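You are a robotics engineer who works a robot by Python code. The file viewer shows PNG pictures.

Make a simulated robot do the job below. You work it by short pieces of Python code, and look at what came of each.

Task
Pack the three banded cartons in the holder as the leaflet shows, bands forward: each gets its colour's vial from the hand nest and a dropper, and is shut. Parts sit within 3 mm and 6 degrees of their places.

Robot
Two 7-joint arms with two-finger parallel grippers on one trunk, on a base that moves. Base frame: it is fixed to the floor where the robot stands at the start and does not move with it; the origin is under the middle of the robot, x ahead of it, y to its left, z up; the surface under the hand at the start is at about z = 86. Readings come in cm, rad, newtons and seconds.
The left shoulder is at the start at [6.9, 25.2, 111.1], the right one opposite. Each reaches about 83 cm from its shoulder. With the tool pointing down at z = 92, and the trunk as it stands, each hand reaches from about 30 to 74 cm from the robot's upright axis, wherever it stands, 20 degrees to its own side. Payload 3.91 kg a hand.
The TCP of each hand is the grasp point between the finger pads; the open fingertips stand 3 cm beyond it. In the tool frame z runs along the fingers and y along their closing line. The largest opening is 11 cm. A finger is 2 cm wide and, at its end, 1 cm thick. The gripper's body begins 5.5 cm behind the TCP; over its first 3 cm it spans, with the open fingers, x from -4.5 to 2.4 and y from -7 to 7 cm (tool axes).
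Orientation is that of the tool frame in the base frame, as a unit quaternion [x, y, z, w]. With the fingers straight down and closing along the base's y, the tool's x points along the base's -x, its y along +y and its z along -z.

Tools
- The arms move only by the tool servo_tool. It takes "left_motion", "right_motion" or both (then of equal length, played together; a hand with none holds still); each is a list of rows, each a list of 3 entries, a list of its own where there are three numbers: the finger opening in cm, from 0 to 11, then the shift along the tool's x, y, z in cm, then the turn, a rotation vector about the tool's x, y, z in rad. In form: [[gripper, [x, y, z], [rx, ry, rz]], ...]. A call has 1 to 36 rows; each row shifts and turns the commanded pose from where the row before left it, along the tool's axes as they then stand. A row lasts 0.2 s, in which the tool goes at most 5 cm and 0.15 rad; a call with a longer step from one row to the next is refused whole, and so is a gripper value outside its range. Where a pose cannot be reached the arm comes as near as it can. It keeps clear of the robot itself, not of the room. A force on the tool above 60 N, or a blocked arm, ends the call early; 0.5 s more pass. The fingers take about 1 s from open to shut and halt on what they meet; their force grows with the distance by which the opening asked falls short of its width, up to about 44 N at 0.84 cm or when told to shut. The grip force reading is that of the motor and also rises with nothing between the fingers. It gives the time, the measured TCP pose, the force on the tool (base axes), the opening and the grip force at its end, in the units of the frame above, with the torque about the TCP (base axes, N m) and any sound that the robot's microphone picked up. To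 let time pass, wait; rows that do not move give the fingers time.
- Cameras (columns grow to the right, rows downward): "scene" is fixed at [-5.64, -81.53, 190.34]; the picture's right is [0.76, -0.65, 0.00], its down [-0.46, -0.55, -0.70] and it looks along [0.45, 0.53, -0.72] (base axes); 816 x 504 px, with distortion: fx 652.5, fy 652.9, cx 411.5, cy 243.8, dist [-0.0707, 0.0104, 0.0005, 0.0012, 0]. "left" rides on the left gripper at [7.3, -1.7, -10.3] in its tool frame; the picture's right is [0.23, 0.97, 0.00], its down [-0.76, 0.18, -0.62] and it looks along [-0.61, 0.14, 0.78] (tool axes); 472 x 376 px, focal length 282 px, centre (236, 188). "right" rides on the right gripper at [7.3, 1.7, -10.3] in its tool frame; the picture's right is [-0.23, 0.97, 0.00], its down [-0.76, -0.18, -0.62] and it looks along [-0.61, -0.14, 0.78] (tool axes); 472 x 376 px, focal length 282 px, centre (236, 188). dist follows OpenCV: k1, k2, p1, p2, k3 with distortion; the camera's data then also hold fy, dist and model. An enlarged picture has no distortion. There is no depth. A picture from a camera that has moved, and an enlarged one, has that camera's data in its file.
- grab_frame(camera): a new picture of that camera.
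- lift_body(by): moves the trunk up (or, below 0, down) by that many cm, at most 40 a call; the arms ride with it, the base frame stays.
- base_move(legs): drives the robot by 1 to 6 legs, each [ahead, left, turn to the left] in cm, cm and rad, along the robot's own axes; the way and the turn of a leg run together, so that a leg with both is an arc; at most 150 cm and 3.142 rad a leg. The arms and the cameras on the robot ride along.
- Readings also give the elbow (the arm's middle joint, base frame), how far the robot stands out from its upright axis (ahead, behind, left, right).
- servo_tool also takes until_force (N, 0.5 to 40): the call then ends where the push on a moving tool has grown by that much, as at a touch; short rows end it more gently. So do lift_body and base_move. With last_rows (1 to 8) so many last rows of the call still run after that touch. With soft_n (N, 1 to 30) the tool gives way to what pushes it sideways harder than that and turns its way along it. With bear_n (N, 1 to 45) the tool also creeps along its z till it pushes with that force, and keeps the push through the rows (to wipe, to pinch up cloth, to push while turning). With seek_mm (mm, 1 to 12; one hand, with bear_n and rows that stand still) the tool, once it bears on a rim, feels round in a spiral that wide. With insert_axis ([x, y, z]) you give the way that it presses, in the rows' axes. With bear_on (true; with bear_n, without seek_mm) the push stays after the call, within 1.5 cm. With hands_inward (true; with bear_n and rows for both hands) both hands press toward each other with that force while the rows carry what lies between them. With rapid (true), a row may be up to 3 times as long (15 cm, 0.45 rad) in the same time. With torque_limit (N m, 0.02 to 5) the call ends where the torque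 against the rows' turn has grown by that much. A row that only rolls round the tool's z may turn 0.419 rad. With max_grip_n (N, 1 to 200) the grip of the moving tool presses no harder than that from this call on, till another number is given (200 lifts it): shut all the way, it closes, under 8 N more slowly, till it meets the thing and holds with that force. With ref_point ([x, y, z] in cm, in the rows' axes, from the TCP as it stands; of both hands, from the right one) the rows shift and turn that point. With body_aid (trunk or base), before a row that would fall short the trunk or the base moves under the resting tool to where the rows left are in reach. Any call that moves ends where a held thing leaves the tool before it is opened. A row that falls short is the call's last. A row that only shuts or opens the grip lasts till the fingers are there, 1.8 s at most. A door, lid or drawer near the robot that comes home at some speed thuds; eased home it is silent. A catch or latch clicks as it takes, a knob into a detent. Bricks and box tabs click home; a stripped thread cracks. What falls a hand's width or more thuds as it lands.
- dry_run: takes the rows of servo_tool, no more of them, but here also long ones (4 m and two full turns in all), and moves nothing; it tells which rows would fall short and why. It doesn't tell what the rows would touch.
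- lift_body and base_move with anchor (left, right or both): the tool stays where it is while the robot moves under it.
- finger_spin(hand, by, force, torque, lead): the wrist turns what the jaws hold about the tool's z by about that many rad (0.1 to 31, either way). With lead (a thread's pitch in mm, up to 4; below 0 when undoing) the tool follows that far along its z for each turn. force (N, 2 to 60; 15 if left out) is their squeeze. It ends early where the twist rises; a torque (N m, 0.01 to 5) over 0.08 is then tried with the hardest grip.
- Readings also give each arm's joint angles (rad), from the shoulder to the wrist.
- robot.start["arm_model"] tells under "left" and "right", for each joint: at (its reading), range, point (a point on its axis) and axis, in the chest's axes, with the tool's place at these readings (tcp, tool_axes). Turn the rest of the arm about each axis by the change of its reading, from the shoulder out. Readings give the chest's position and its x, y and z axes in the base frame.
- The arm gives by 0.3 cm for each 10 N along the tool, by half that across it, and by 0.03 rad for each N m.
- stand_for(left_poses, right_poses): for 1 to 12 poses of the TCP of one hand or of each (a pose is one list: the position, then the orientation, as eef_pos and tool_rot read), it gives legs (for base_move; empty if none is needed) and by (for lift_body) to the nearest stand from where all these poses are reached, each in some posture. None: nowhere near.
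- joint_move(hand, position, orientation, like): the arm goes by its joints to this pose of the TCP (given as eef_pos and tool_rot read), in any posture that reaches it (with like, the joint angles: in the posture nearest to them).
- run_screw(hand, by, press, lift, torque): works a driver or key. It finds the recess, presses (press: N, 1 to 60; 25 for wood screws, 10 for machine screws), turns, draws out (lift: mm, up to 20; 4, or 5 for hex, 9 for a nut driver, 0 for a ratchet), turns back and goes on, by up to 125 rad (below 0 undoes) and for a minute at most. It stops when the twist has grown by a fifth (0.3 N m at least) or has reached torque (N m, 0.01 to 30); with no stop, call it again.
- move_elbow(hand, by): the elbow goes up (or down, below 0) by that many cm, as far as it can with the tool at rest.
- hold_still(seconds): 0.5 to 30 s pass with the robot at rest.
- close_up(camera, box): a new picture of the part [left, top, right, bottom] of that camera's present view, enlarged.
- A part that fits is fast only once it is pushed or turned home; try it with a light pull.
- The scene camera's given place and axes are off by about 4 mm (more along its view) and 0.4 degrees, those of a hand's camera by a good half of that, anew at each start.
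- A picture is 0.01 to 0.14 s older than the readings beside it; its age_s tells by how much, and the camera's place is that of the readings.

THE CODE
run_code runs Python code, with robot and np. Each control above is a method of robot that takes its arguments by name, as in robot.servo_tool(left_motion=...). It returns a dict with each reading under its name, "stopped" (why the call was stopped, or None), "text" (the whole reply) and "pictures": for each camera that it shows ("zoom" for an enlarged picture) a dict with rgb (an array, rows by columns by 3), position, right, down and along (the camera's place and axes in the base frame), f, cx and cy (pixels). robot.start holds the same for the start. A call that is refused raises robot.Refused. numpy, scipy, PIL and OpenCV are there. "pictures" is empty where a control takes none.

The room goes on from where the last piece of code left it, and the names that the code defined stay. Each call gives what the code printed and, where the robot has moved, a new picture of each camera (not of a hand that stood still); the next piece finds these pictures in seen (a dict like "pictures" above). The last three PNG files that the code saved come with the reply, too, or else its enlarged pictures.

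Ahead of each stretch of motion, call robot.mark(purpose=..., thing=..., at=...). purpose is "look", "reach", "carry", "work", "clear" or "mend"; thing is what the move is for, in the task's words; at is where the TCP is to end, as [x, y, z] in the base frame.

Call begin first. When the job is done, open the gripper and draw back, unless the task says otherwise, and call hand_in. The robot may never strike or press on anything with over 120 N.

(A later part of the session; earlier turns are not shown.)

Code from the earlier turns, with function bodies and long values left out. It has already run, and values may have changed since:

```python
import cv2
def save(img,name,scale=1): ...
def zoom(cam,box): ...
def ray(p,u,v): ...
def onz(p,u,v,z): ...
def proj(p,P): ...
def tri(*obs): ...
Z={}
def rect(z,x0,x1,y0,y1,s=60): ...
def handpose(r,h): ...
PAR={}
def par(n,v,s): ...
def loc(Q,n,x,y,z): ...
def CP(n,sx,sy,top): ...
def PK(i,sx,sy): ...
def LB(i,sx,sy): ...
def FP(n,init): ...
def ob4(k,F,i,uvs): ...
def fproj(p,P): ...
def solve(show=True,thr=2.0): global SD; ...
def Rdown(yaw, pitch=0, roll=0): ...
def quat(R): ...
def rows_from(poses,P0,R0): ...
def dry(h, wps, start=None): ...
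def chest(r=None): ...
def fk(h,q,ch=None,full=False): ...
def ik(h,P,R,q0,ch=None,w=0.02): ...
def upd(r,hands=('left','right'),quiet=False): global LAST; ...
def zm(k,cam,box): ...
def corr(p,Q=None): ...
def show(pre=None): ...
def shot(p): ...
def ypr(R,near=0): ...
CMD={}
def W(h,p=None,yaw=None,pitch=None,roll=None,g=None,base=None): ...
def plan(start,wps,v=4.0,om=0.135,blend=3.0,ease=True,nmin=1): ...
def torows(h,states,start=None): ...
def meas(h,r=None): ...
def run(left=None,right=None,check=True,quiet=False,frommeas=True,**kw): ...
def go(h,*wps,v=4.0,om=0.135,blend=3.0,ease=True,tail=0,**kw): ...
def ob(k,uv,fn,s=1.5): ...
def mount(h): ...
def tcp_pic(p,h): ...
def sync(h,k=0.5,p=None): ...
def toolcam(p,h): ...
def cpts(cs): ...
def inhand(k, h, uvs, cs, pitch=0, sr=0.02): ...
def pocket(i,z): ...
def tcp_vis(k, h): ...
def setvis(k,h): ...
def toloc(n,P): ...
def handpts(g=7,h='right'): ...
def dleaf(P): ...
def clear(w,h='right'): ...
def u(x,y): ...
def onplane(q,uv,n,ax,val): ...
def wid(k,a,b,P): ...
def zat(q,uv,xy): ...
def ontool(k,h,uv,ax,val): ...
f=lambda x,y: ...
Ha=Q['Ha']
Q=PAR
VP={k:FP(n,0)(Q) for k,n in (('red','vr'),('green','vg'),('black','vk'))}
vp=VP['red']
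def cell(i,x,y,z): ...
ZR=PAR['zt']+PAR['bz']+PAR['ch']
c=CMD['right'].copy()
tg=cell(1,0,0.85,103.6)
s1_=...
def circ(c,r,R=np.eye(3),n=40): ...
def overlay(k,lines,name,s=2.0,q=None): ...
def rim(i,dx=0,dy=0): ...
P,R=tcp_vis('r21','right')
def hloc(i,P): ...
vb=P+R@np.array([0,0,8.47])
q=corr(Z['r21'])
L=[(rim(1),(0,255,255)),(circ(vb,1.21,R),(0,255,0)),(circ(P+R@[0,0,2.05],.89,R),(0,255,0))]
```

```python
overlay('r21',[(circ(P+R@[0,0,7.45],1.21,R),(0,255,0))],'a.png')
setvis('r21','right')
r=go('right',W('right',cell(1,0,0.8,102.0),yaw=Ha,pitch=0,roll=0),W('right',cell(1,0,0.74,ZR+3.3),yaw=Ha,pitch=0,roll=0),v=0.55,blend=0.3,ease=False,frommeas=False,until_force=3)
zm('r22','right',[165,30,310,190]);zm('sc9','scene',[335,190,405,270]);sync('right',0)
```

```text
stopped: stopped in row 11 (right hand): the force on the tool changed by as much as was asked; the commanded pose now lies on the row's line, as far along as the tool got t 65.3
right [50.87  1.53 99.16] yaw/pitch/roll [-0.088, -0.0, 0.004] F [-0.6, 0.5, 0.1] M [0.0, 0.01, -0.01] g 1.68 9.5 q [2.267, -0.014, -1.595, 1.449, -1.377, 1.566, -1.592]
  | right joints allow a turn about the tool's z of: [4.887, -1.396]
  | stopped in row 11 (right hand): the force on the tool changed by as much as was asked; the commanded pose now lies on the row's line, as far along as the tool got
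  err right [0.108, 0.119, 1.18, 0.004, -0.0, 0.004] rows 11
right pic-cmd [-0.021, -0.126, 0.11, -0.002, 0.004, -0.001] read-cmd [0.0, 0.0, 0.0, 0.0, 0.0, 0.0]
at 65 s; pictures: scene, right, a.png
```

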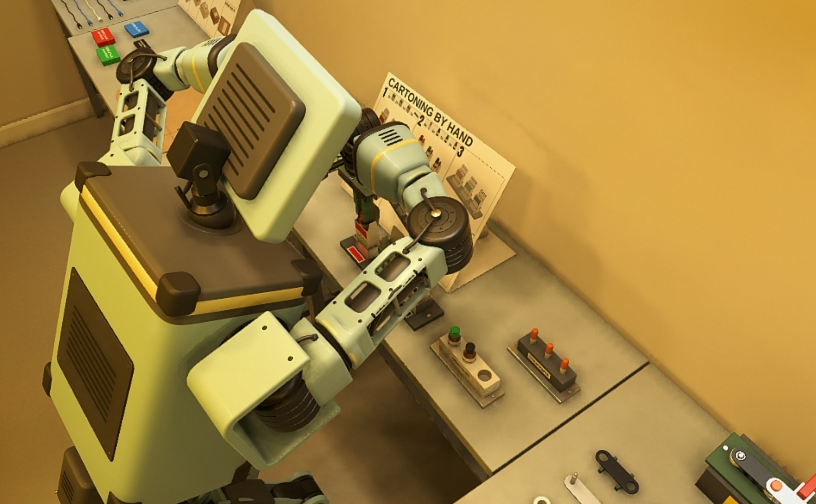

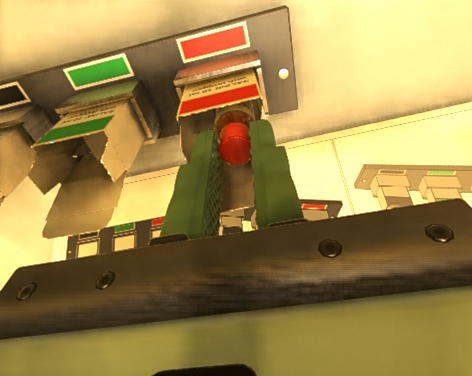

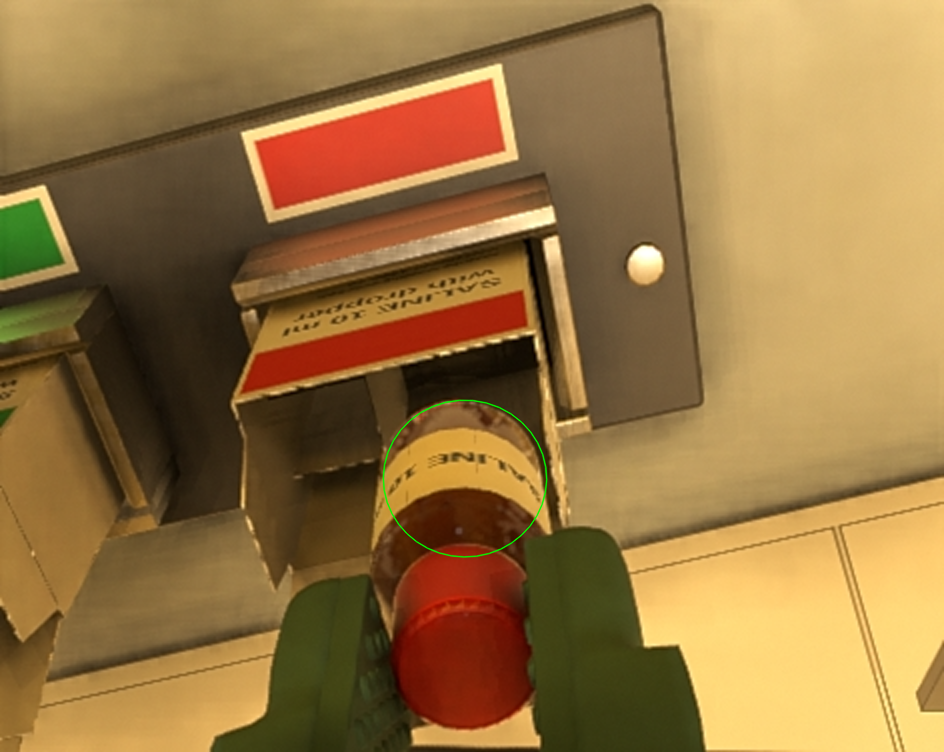

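```python
save(Z['r22']['rgb'],'a.png',2);save(Z['sc9']['rgb'],'b.png',1.5)
zm('l15','left',[0,40,120,160]);save(Z['l15']['rgb'],'c.png',1.5)
```

```text
at 65 s; pictures: a.png, b.png, c.png
```

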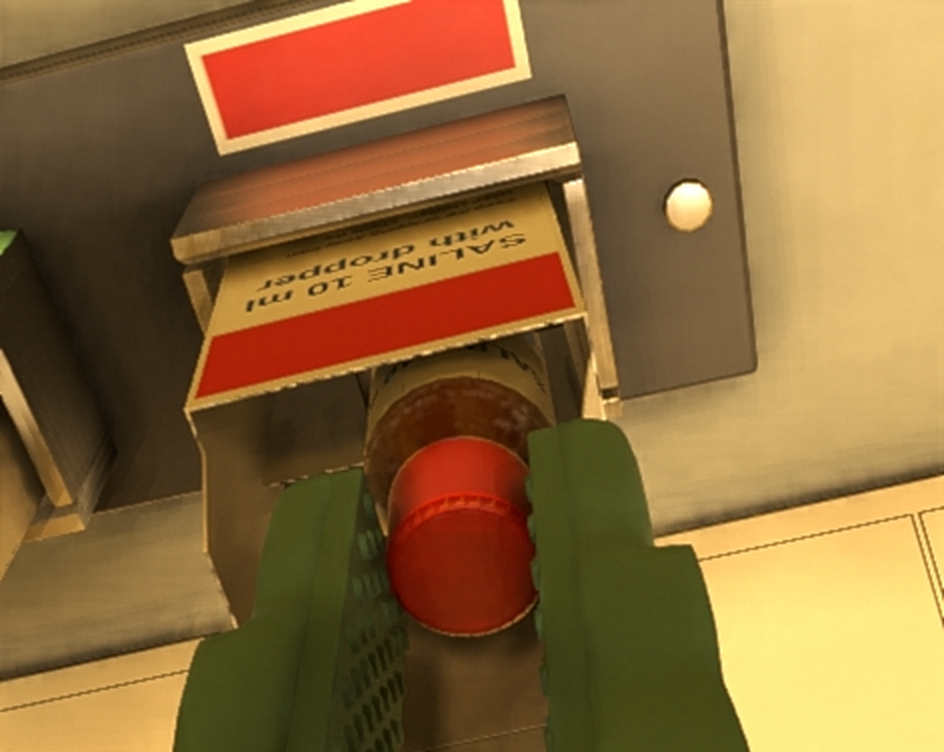

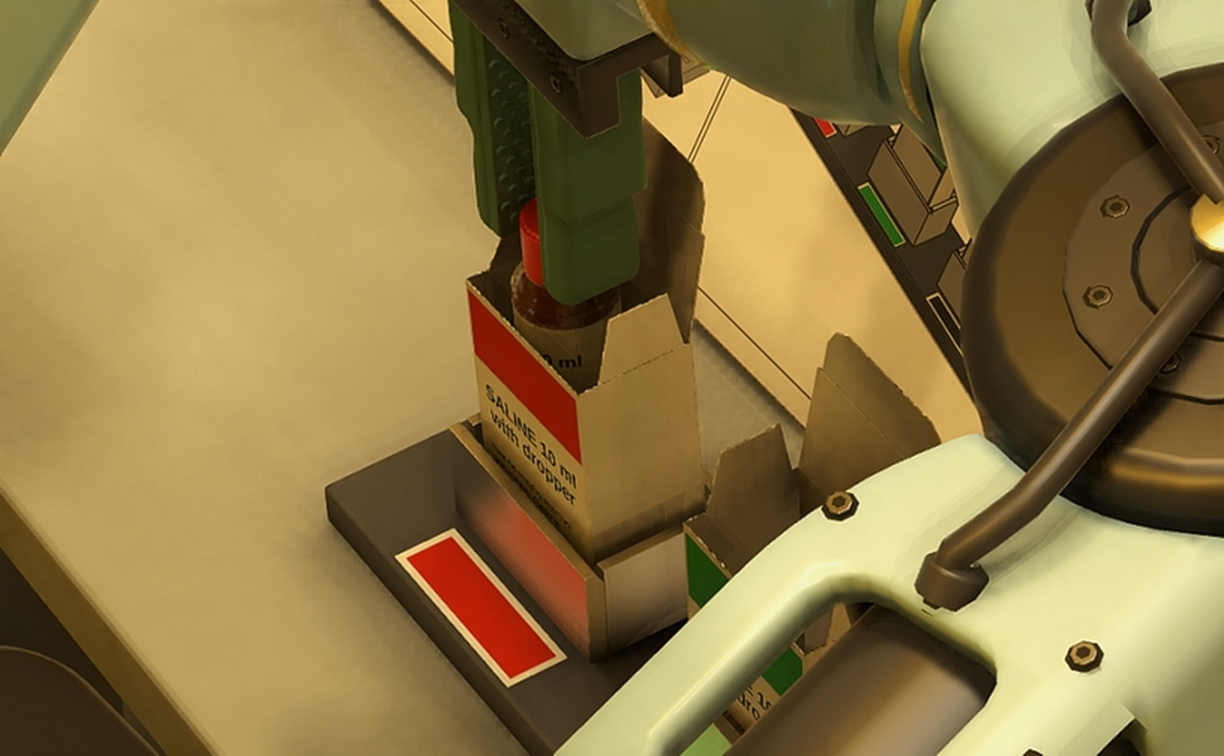

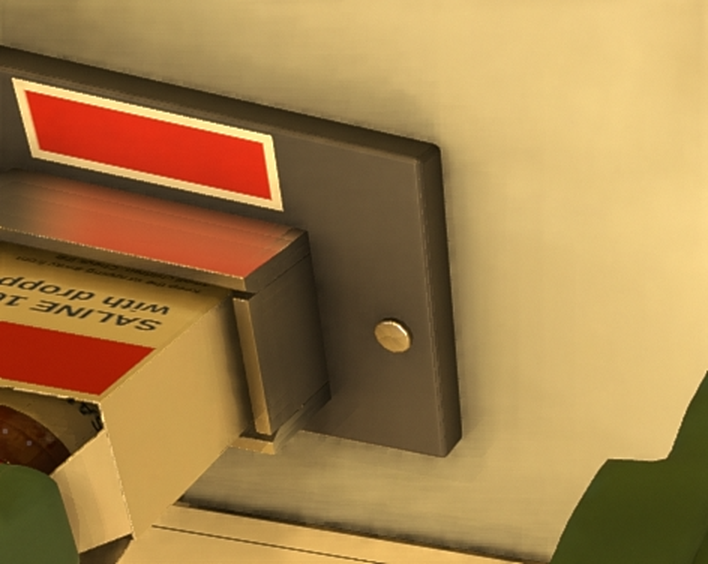

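```python
def flap(i,side,ang,dx=0,dy=0):
    # ang: outward lean from upright (rad); side +1 left
    w=PAR['cw']/2-0.02;Lf=1.7
    o=np.array([(-0.91,0),(-0.48,1),(1.0,1),(1.3,0)])
    return np.array([cell(i,x+dx,dy+side*(w+t*Lf*np.sin(ang)),ZR+t*Lf*np.cos(ang)) for x,t in o])
def lid(i,th,ph=0,dx=0,dy=0):
    # th: lid angle from shut, ph: tuck fold
    d=PAR['cd']/2-0.02;Ll=2.87;T=1.4
    def pt(s,t,y): return cell(i,dx+d-s*np.cos(th)-t*np.cos(th-ph),dy+y,ZR+s*np.sin(th)+t*np.sin(th-ph))
    return np.array([pt(0,0,-2.35),pt(Ll,0,-2.35),pt(Ll,0,-2.2),pt(Ll,0.8,-2.2),pt(Ll,1.22,-2.02),pt(Ll,T,-1.6),pt(Ll,T,1.6),pt(Ll,1.22,2.02),pt(Ll,.8,2.2),pt(Ll,0,2.2),pt(Ll,0,-2.2),pt(Ll,0,2.35),pt(0,0,2.35)])
L=[]
for i in(1,0,-1):
    L+=[(rim(i),(0,255,255))]+[(flap(i,s,0),(0,255,0)) for s in(1,-1)]+[(flap(i,s,np.radians(14)),(255,0,255)) for s in(1,-1)]+[(lid(i,np.radians(102)),(0,255,255))]
im=overlay('sc7',L,None,3.0);save(im[0:1150,750:1800],'a.png')
```

```text
at 65 s; pictures: a.png
```

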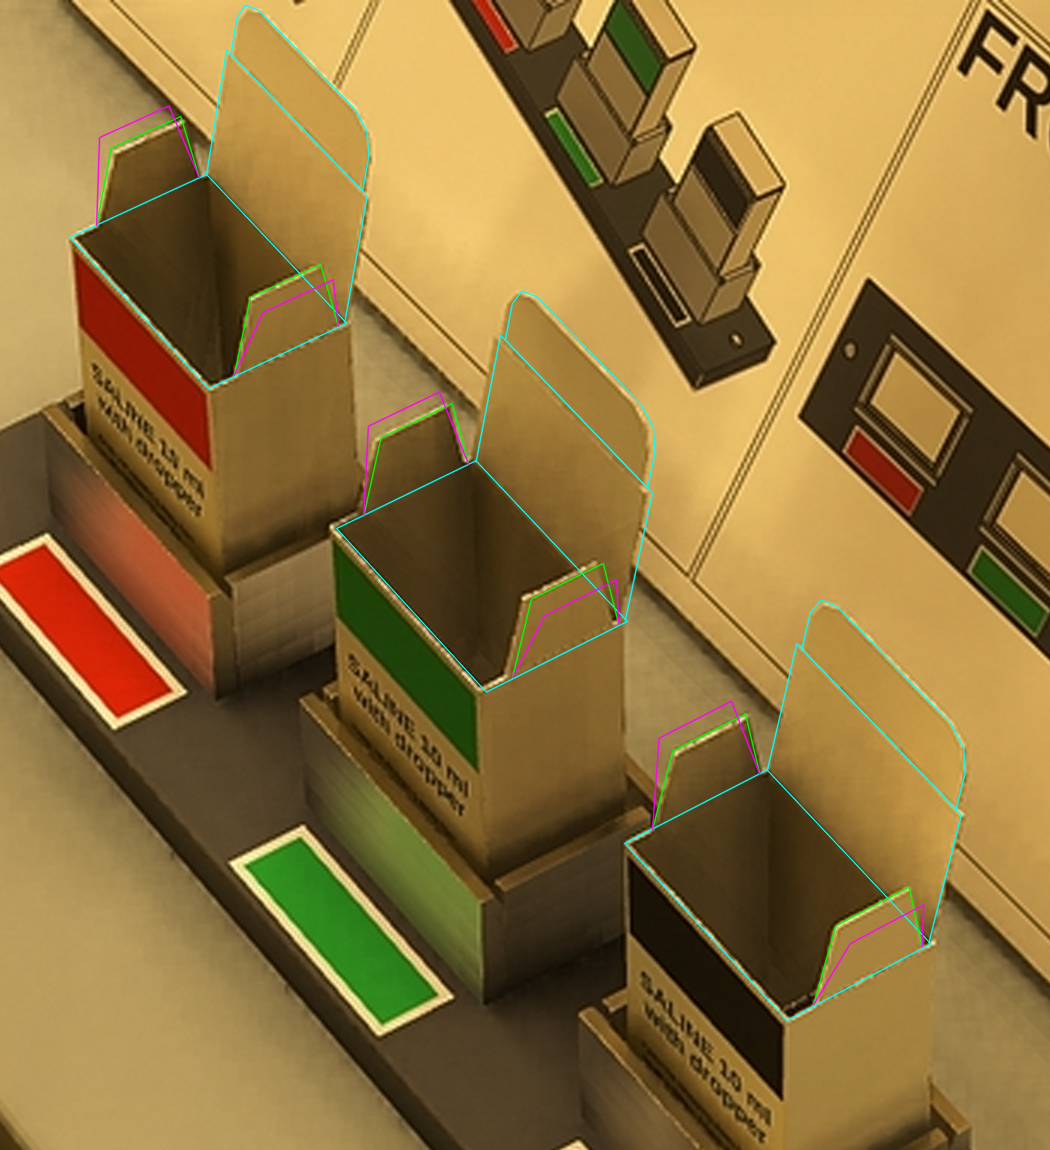

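```python
h2=lambda x,y,s=2.0:((x+.5)/s-.5,(y+.5)/s-.5)
ob4('r22',LB,1,[h2(184,45),None,h2(531,77),h2(221,155)]);ob4('r22',PK,1,[h2(171,239),h2(577,141),None,None])
solve(False,thr=3)
P,R=setvis('r22','right');print(hloc(1,P),ypr(R))
q=corr(Z['r22']);cc=[hloc(1,onz(q,*h2(*uv),ZR)) for uv in[(186,409),(586,316)]];print(cc)
dyc=(cc[0][1]+cc[1][1])/2;Z0=ZR-PAR['ch']
def vialpose(i,ztip,al=0.14,y0=0.76,dx=0,dy=0):
    zt_=ztip+3*np.cos(al)
    return W('right',cell(i,dx,dy+y0-np.tan(al)*(zt_-5.3),Z0+zt_),yaw=Ha,pitch=0,roll=al)
zt0=P[2]-3-Z0
robot.mark(purpose='carry',thing='red vial',at=list(vialpose(1,7.75)[:3]))
st=[vialpose(1,zt0+0.2,0.05,dy=dyc),vialpose(1,zt0+0.2,0.11,dy=dyc),vialpose(1,zt0,0.14,dy=dyc)]+[vialpose(1,z,dy=dyc) for z in np.linspace(zt0,7.75,5)[1:]]
r=run(right=st,frommeas=False,until_force=3)
zm('r23','right',[150,30,310,190]);zm('sc10','scene',[335,190,405,270]);sync('right',0)
```

```text
rms 0.5067068371643376
[ 0.08  0.82 99.26] [-0.09  0.    0.  ]
[array([-1.35, -2.21, 94.68]), array([-1.39,  2.62, 94.68])]
stopped: stopped in row 7 (right hand): the force on the tool changed by as much as was asked; the commanded pose now lies on the row's line, as far along as the tool got t 67.1
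right [50.6   0.69 98.83] yaw/pitch/roll [-0.098, -0.003, 0.14] F [0.2, 0.4, -0.6] M [0.0, -0.01, 0.0] g 1.68 9.5 q [2.225, 0.091, -1.56, 1.573, -1.415, 1.454, -1.562]
  | right joints allow a turn about the tool's z of: [5.061, -1.396]
  | stopped in row 7 (right hand): the force on the tool changed by as much as was asked; the commanded pose now lies on the row's line, as far along as the tool got
  err right [-0.115, -0.178, 0.768, -0.007, -0.003, 0.0] rows 7
right pic-cmd [0.065, -0.066, -0.127, 0.001, 0.0, -0.002] read-cmd [0.0, 0.0, 0.0, 0.0, 0.0, 0.0]
at 67 s; pictures: scene, right, 181_zoom.png, 182_zoom.png
```

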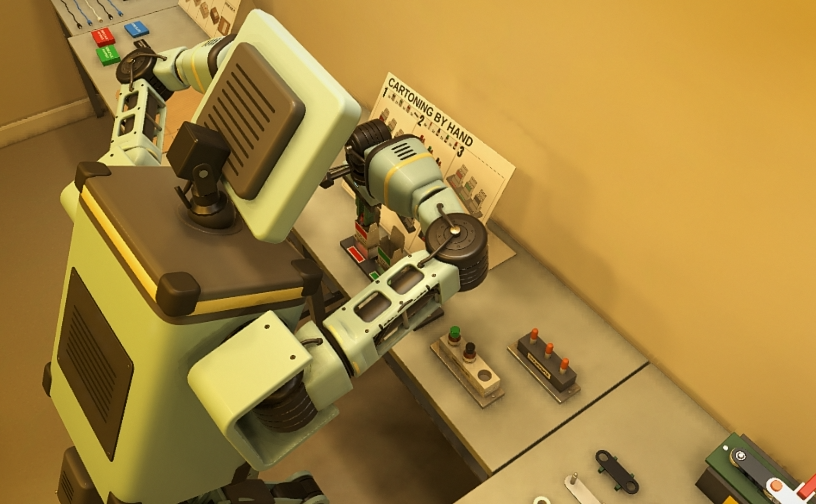

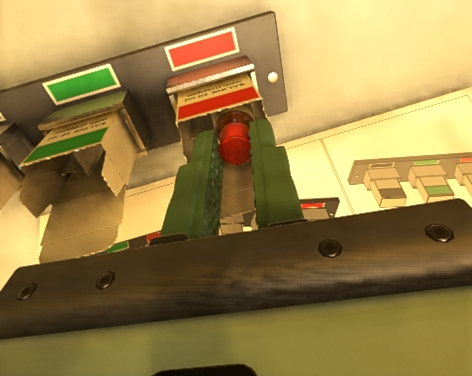

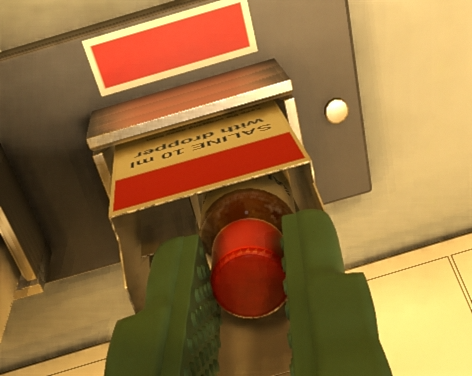

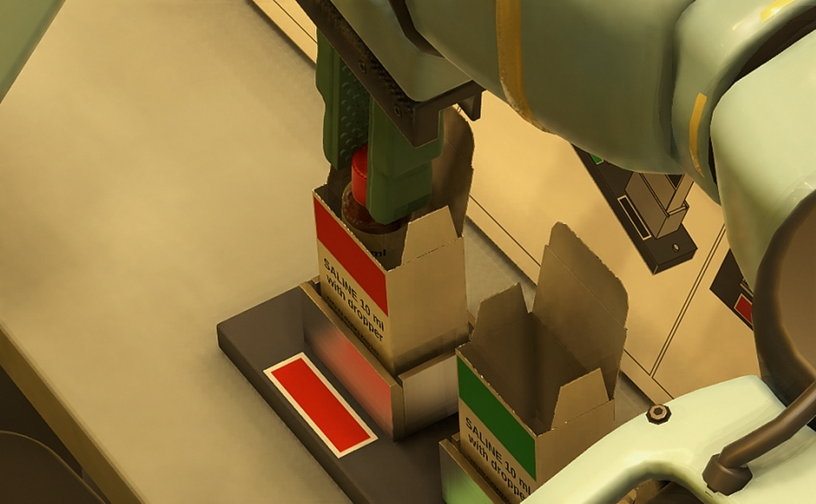

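```python
ob4('r23',LB,1,[(82,42),None,(258,51),(102,96)]);ob4('r23',PK,1,[(87,137),(290,79),None,None])
solve(False,thr=3)
P,R=tcp_vis('r23','right');print(hloc(1,P),ypr(R),'tip',hloc(1,P+R@[0,0,3]),'vial bottom',hloc(1,P+R@[0,0,7.45]))
q=corr(Z['r23']);cc=[hloc(1,onz(q,*uv,ZR)) for uv in[(108,217),(310,160)]];print(cc)
zm('l16','left',[0,60,80,160])
def fingers(P,R,g):
    out=[]
    for s in(1,-1):
        out.append(np.array([(x,s*y,3.0) for x,y in[(-1,g/2),(1,g/2),(1,g/2+1),(-1,g/2+1),(-1,g/2)]])@R.T+P)
    return out
L=[(rim(1),(0,255,255)),(flap(1,1,0),(0,255,0)),(circ(P+R@[0,0,7.45],1.21,R),(0,255,0))]+[(f,(255,0,255)) for f in fingers(P,R,1.68)]
overlay('l16',L,'a.png');overlay('sc10',L,'b.png',1.8);overlay('r23',L,'c.png')
```

```text
rms 0.509438838036814
[ 0.01  0.02 98.74] [-0.1  -0.    0.14] tip [ 0.    0.44 95.77] vial bottom [-0.01  1.05 91.37]
[array([-1.52, -2.34, 94.68]), array([-1.5 ,  2.39, 94.68])]
at 67 s; pictures: a.png, b.png, c.png
```

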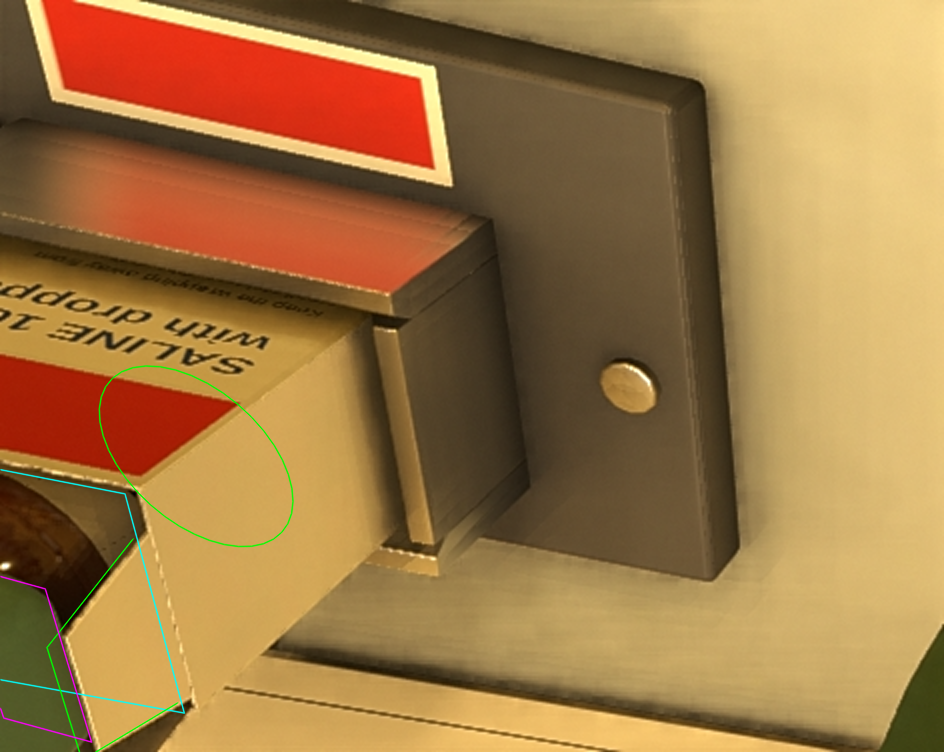

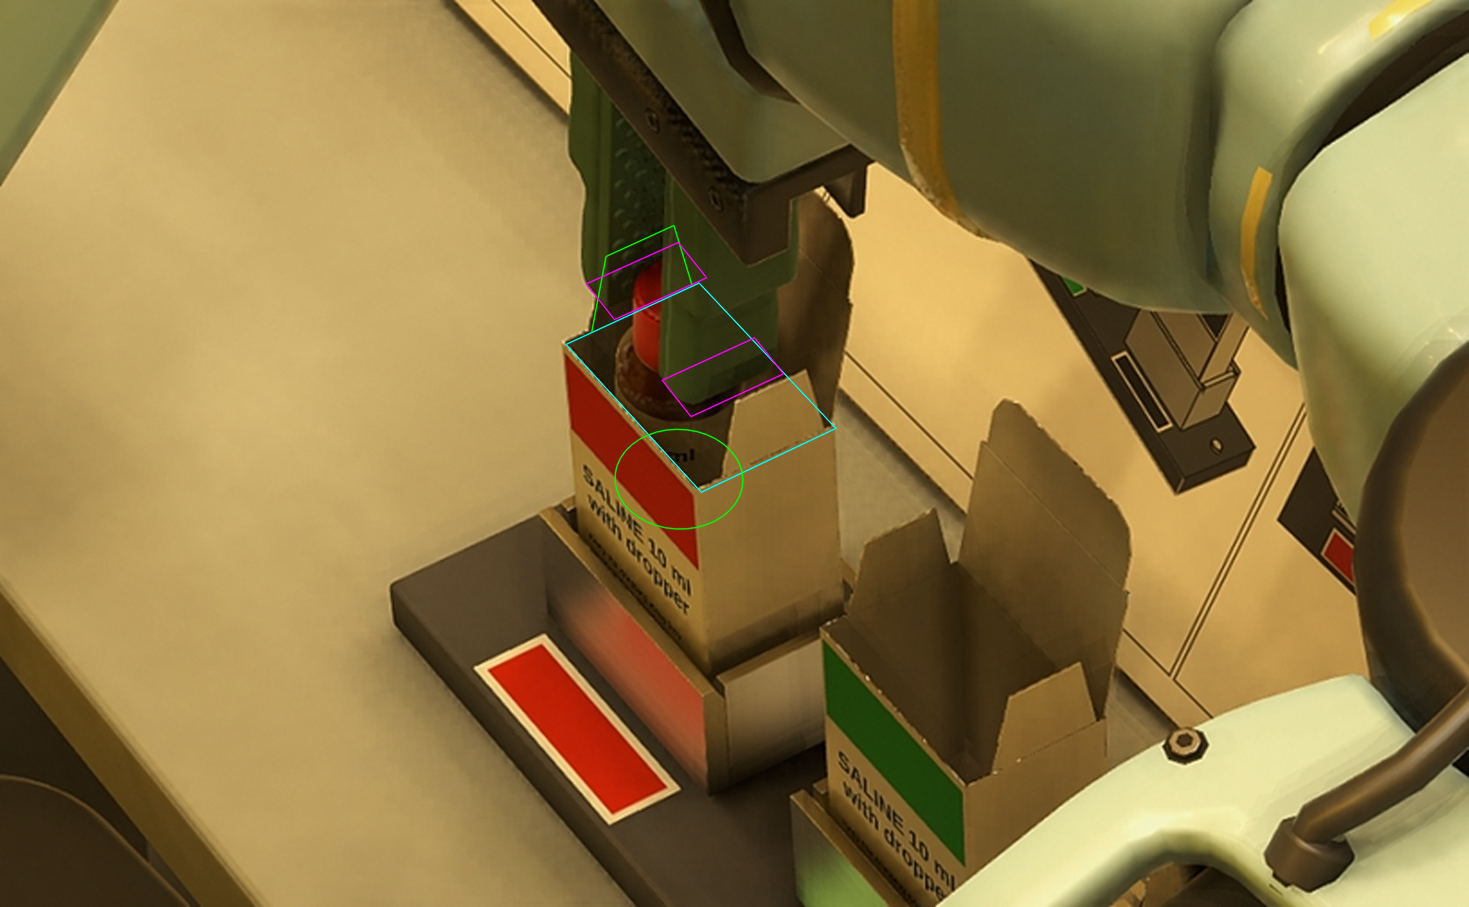

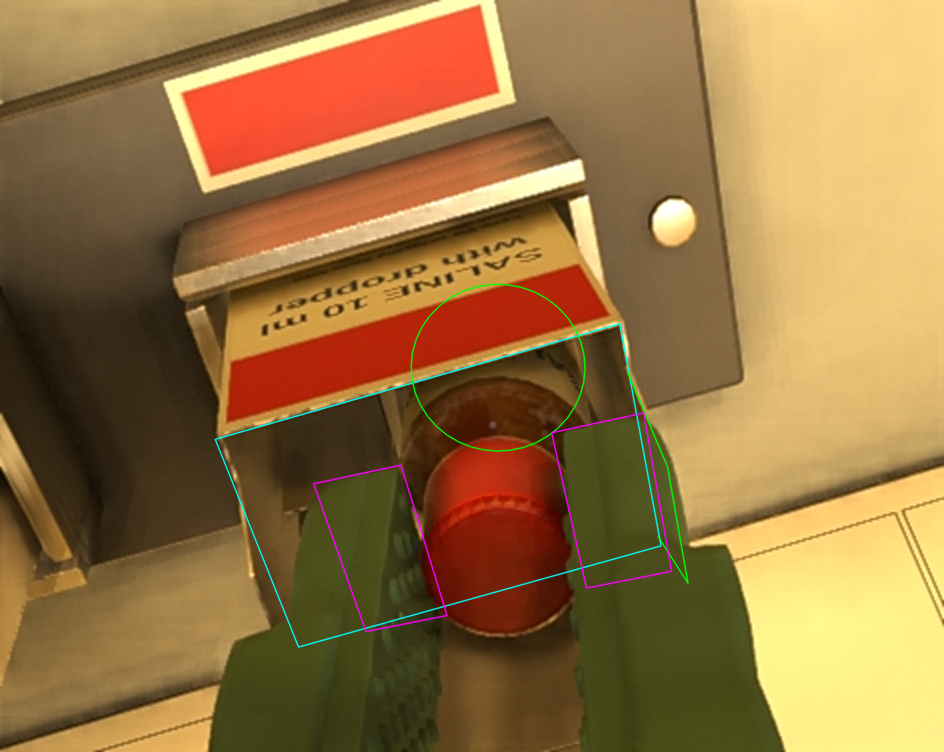

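```python
P,R=setvis('r23','right')
c=CMD['right'].copy()
st=[W('right',c[:3]+[0,-0.05*min(1,k/2),-0.22*k]) for k in(1,2,3,4)]
r=run(right=st,frommeas=False,until_force=4)
print(hloc(1,meas('right')[:3]))
```

```text
stopped: None t 68.2
right [50.52  0.74 98.1 ] yaw/pitch/roll [-0.098, -0.003, 0.14] F [0.4, 0.1, 0.0] M [-0.02, 0.01, 0.03] g 1.68 8.9 q [2.211, 0.094, -1.571, 1.583, -1.429, 1.442, -1.557]
  | right joints allow a turn about the tool's z of: [5.061, -1.396]
  err right [-0.183, 0.109, 0.235, -0.002, -0.0, 0.001] rows 4
[-0.18  0.06 98.1 ]
at 68 s; pictures: scene, right
```

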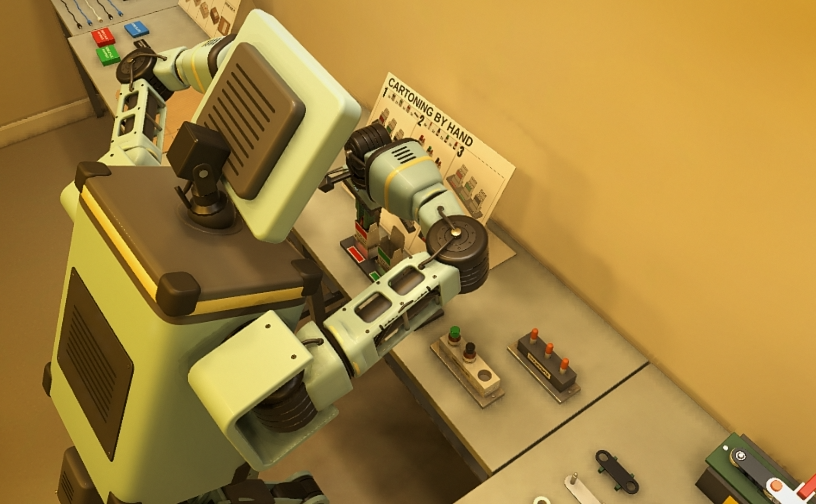

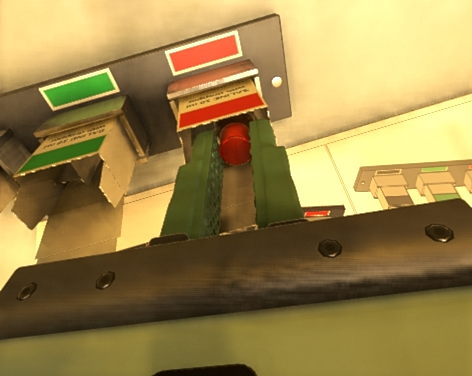

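```python
sync('right',0.5)
def release_and_go(nxt,gopen,gnext,yawn,thing,nthing,dy=-0.12):
    c=CMD['right'].copy();w0=W('right',c[:3]+[0,dy,0],g=gopen)
    robot.mark(purpose='clear',thing=thing,at=list(c[:3]+[0,0,5.5]))
    run(right=[w0,w0,w0],frommeas=False,check=False)
    robot.mark(purpose='reach',thing=nthing,at=list(nxt+[0,0,2.4]))
    up=c[:3]+[-0.3,-0.4+dy,5.8]
    st=plan(w0,[W('right',up),W('right',(up+nxt)/2*[1,1,0]+[-1.0,0,104.5],yaw=(c[3]+yawn)/2,roll=0,g=gnext),W('right',nxt+[0,0.5,8.0],yaw=yawn,pitch=0,roll=0,g=gnext),W('right',nxt+[0,0,5.0],yaw=yawn,pitch=0,roll=0,g=gnext)],blend=2.0)
    return run(right=st,frommeas=False)
r=release_and_go(VP['green'],2.15,3.0,Ha,'red vial','green vial')
zm('r24','right',[70,30,300,190]);zm('sc11','scene',[335,195,415,275]);sync('right',0)
```

```text
right pic-cmd [-0.098, 0.007, -0.017, -0.0, 0.001, 0.001] read-cmd [-0.183, 0.109, 0.235, -0.002, -0.0, 0.001]
stopped: None t 68.9
right [50.38  0.5  97.94] yaw/pitch/roll [-0.098, -0.003, 0.14] F [0.5, 0.0, 1.0] M [-0.01, 0.01, 0.03] g 2.17 0.0 q [2.211, 0.099, -1.571, 1.587, -1.431, 1.442, -1.557]
  | right joints allow a turn about the tool's z of: [5.061, -1.396]
  err right [-0.259, -0.032, 0.039, -0.001, -0.0, 0.001] rows 3
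stopped: None t 71.8
right [ 46.7  -31.12  98.88] yaw/pitch/roll [-0.09, -0.002, -0.0] F [0.2, -0.9, 0.1] M [0.0, -0.03, -0.01] g 2.94 0.0 q [2.213, 0.986, -1.538, 2.162, -1.417, 1.655, -1.869]
  | right joints allow a turn about the tool's z of: [4.887, -1.047]
  err right [-0.076, -0.069, 0.126, 0.002, -0.002, -0.0] rows 12
right pic-cmd [-0.238, -0.278, -0.112, 0.001, -0.001, -0.0] read-cmd [-0.076, -0.069, 0.126, 0.002, -0.002, -0.0]
at 72 s; pictures: scene, right, 193_zoom.png, 194_zoom.png
```

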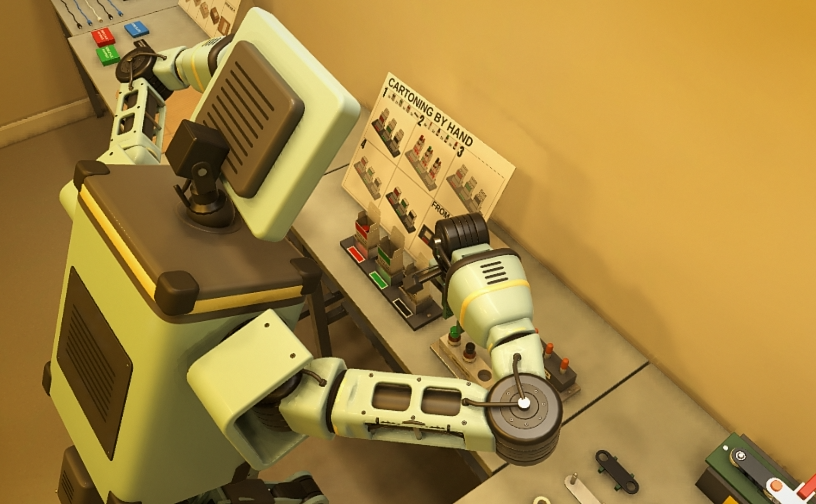

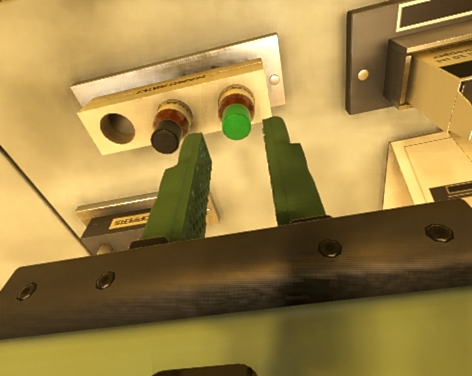

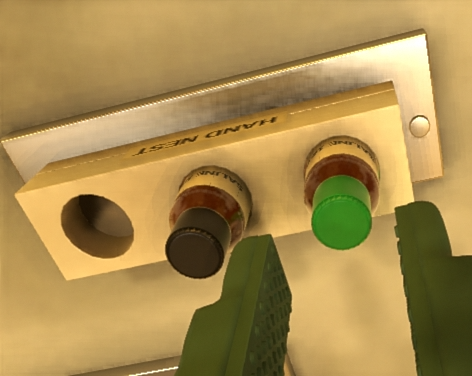

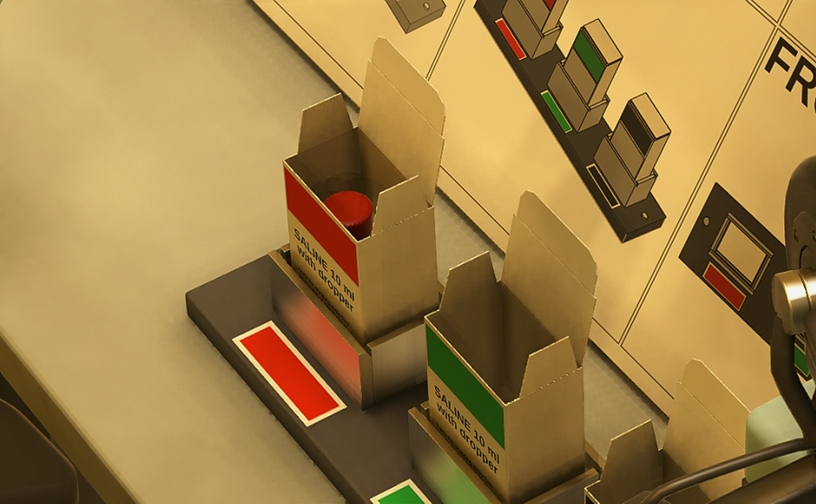

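```python
print(hloc(1,onz(corr(Z['sc11']),349,208,Z0+5.45)))
L=[(rim(1),(0,255,255))]+[(flap(1,s,0),(0,255,0)) for s in(1,-1)]+[(lid(1,np.radians(102)),(0,255,255)),(circ(cell(1,0,0.88,Z0+5.45),.89),(0,255,0))]
im=overlay('sc11',L,None,3.0);save(im[60:1250,650:1500],'a.png')
ob('r24',(341,222),FP('vg',0),1);ob('r24',(195,253),FP('vk',0),1);ob('r24',(15,194),FP('n1',0));ob('r24',(67,280),FP('n2',0))
solve(False,thr=3);show(('v',));print(tcp_vis('r24','right')[0])
```

```text
[ 0.06  0.78 92.79]
rms 0.5079673478056697
vr0 45.907±0.049; vr1 -40.013±0.046; vr2 93.723±0.118; vg0 46.760±0.047; vg1 -31.094±0.046; vg2 93.707±0.121; vk0 46.352±0.047; vk1 -35.538±0.046; vk2 93.723±0.119
[ 46.66 -31.16  98.68]
at 72 s; pictures: a.png
```

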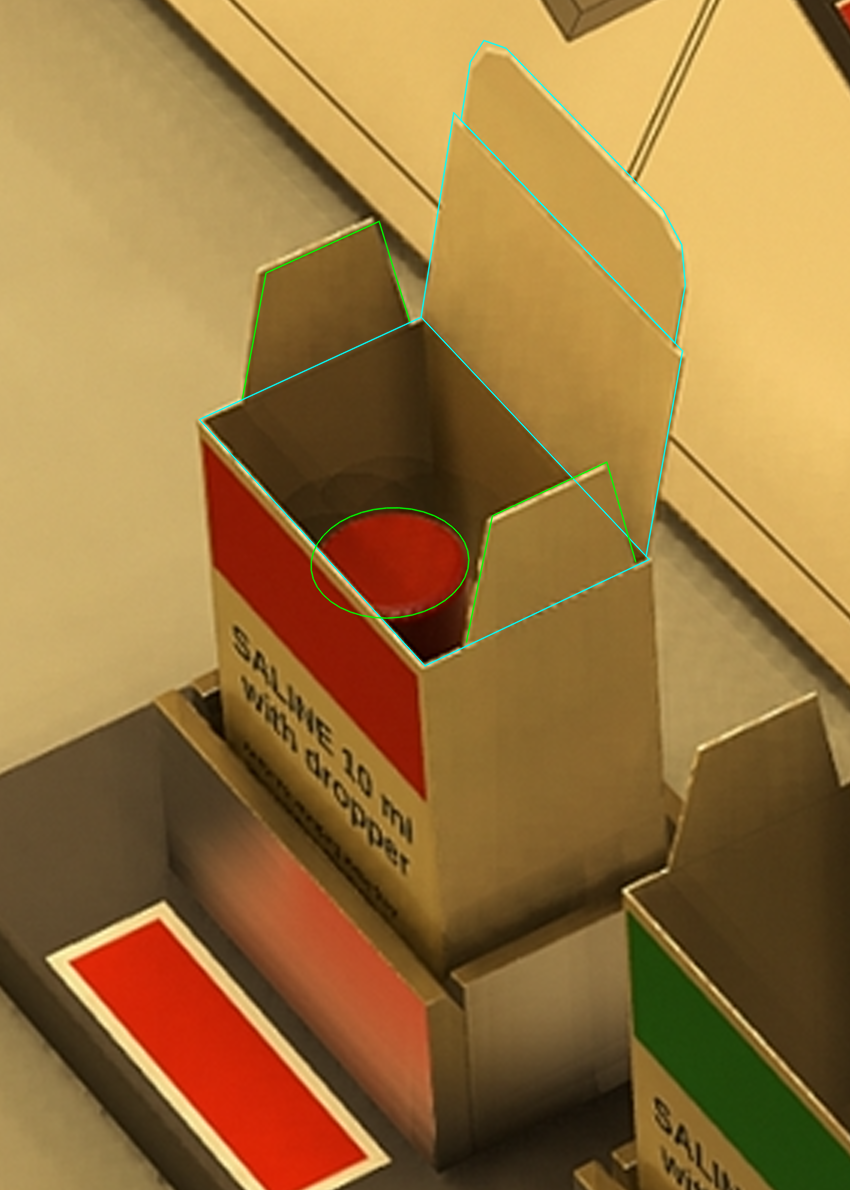

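```python
Q=PAR;VP={k:FP(n,0)(Q) for k,n in (('red','vr'),('green','vg'),('black','vk'))}
ZR=Q['zt']+Q['bz']+Q['ch'];Z0=ZR-Q['ch'];Ha=Q['Ha']
def pick(p,dz,yaw,gN=12):
    go('right',W('right',p+[0,0,dz+1.6],yaw=yaw,pitch=0,roll=0),W('right',p+[0,0,dz],yaw=yaw,pitch=0,roll=0),v=1.2,blend=0.5,frommeas=False)
    r=run(right=[W('right',g=0)],frommeas=False,max_grip_n=gN,check=False)
    w=sync('right',0.6);return r,w
def carry_vial(i,name):
    c=CMD['right'].copy();tg=vialpose(i,12.6,y0=1.1)
    robot.mark(purpose='carry',thing=name,at=list(vialpose(i,7.75)[:3]))
    st=plan(c,[W('right',c[:3]+[0,0,2.6])],v=1.4,ease=False)
    mid=W('right',cell(i,-3.6,-4.5,105.5),yaw=Ha,pitch=0,roll=0.12);ab=tg.copy();ab[2]+=2.4
    st+=plan(st[-1],[W('right',c[:3]+[0,0,7.5]),mid,ab,tg],blend=3)
    return run(right=st,frommeas=False)
setvis('r24','right')
r,w=pick(VP['green'],2.35,Ha)
assert 1.5<r['right_gripper_width']<1.9
r=carry_vial(0,'green vial')
zm('r25','right',[150,0,310,170]);zm('sc12','scene',[355,195,435,295]);sync('right',0)
```

```text
stopped: None t 73.1
right [ 46.77 -30.85  96.18] yaw/pitch/roll [-0.09, -0.002, -0.002] F [-0.8, -0.5, 0.3] M [0.02, -0.02, -0.01] g 2.94 0.1 q [2.161, 0.983, -1.562, 2.168, -1.478, 1.614, -1.866]
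  | right joints allow a turn about the tool's z of: [4.887, -1.047]
  err right [0.01, 0.244, 0.123, 0.002, -0.002, -0.002] rows 4
stopped: None t 74.2
right [ 46.76 -30.86  96.17] yaw/pitch/roll [-0.09, -0.002, -0.002] F [-1.2, 0.1, 0.3] M [0.02, 0.03, 0.01] g 1.66 9.7 q [2.161, 0.984, -1.562, 2.168, -1.478, 1.614, -1.866]
  | right joints allow a turn about the tool's z of: [4.887, -1.047]
  err right [0.0, 0.234, 0.113, 0.002, -0.002, -0.002] rows 1
right pic-cmd [0.021, 0.089, 0.108, 0.002, -0.001, -0.001] read-cmd [0.0, 0.234, 0.113, 0.002, -0.002, -0.002]
stopped: None t 76.8
right [ 49.82  -8.6  102.87] yaw/pitch/roll [-0.092, -0.0, 0.138] F [0.1, 0.0, 0.5] M [0.01, 0.0, -0.01] g 1.66 9.1 q [2.297, 0.361, -1.51, 1.798, -1.332, 1.52, -1.597]
  | right joints allow a turn about the tool's z of: [5.061, -1.396]
  err right [-0.025, 0.046, 0.018, -0.0, -0.0, -0.002] rows 11
right pic-cmd [0.043, 0.048, 0.133, 0.001, -0.001, -0.002] read-cmd [-0.025, 0.046, 0.018, -0.0, -0.0, -0.002]
at 77 s; pictures: scene, right, 203_zoom.png, 204_zoom.png
```

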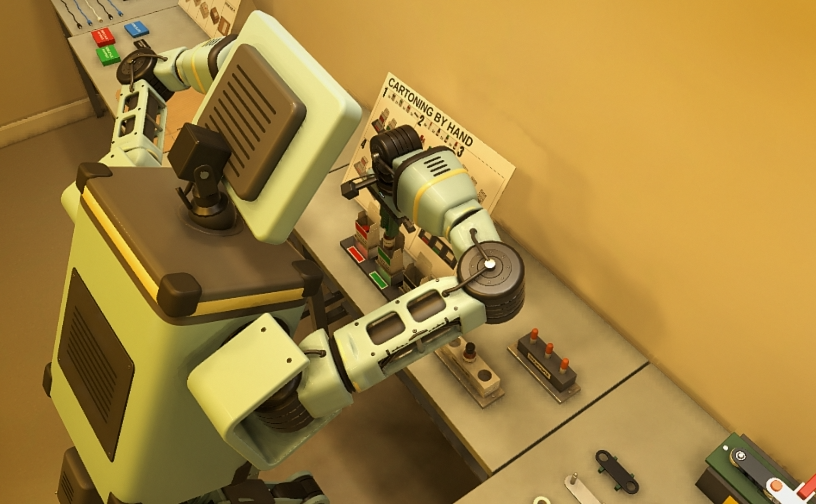

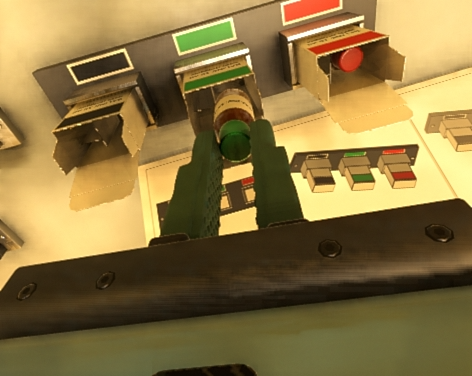

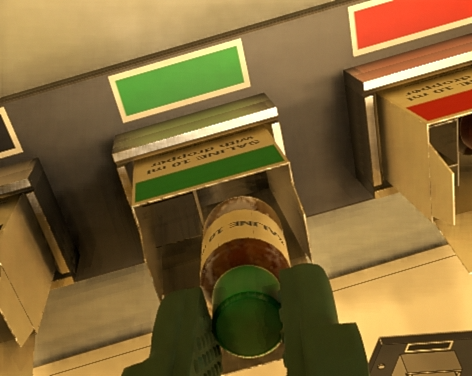

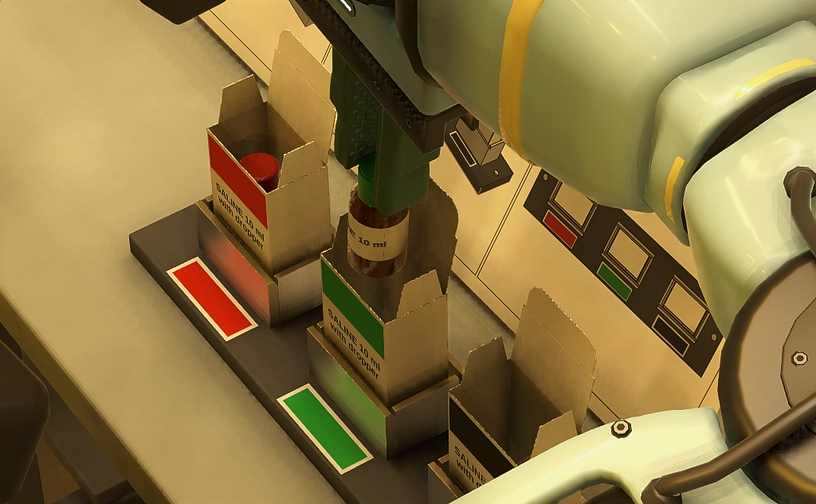

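```python
ob4('r25',LB,0,[(107,77),(241,38),(250,87),(123,123)]);ob4('r25',PK,0,[(112,153),(276,107),None,None]);ob4('r25',LB,1,[(348,7),None,None,(354,56)])
solve(False,thr=3)
Q=PAR;ZR=Q['zt']+Q['bz']+Q['ch'];Z0=ZR-Q['ch'];Ha=Q['Ha']
def look_in(k,i,uvs,lb,rad,ks=None,dxt=0):
    P,R=tcp_vis(k,'right');vb=P+R@np.array([dxt,0,lb]);print('tcp',hloc(i,P),ypr(R),'bottom',hloc(i,vb))
    q=corr(Z[k]);cc=np.array([hloc(i,onz(q,*uv,ZR)) for uv in uvs]);print(cc)
    L=[(rim(i),(0,255,255)),(circ(vb,rad,R),(0,255,0))]
    overlay(k,L,'a.png')
    if ks: overlay(ks,L,'b.png',1.5)
    return cc
cc=look_in('r25',0,[(131,205),(288,162)],7.8,1.21,'sc12')
```

```text
rms 0.5045655382995545
tcp [  0.06  -0.32 102.97] [-0.09 -0.    0.14] bottom [ 0.05  0.75 95.24]
[[-1.55 -2.34 94.63]
 [-1.51  2.42 94.63]]
at 77 s; pictures: a.png, b.png
```

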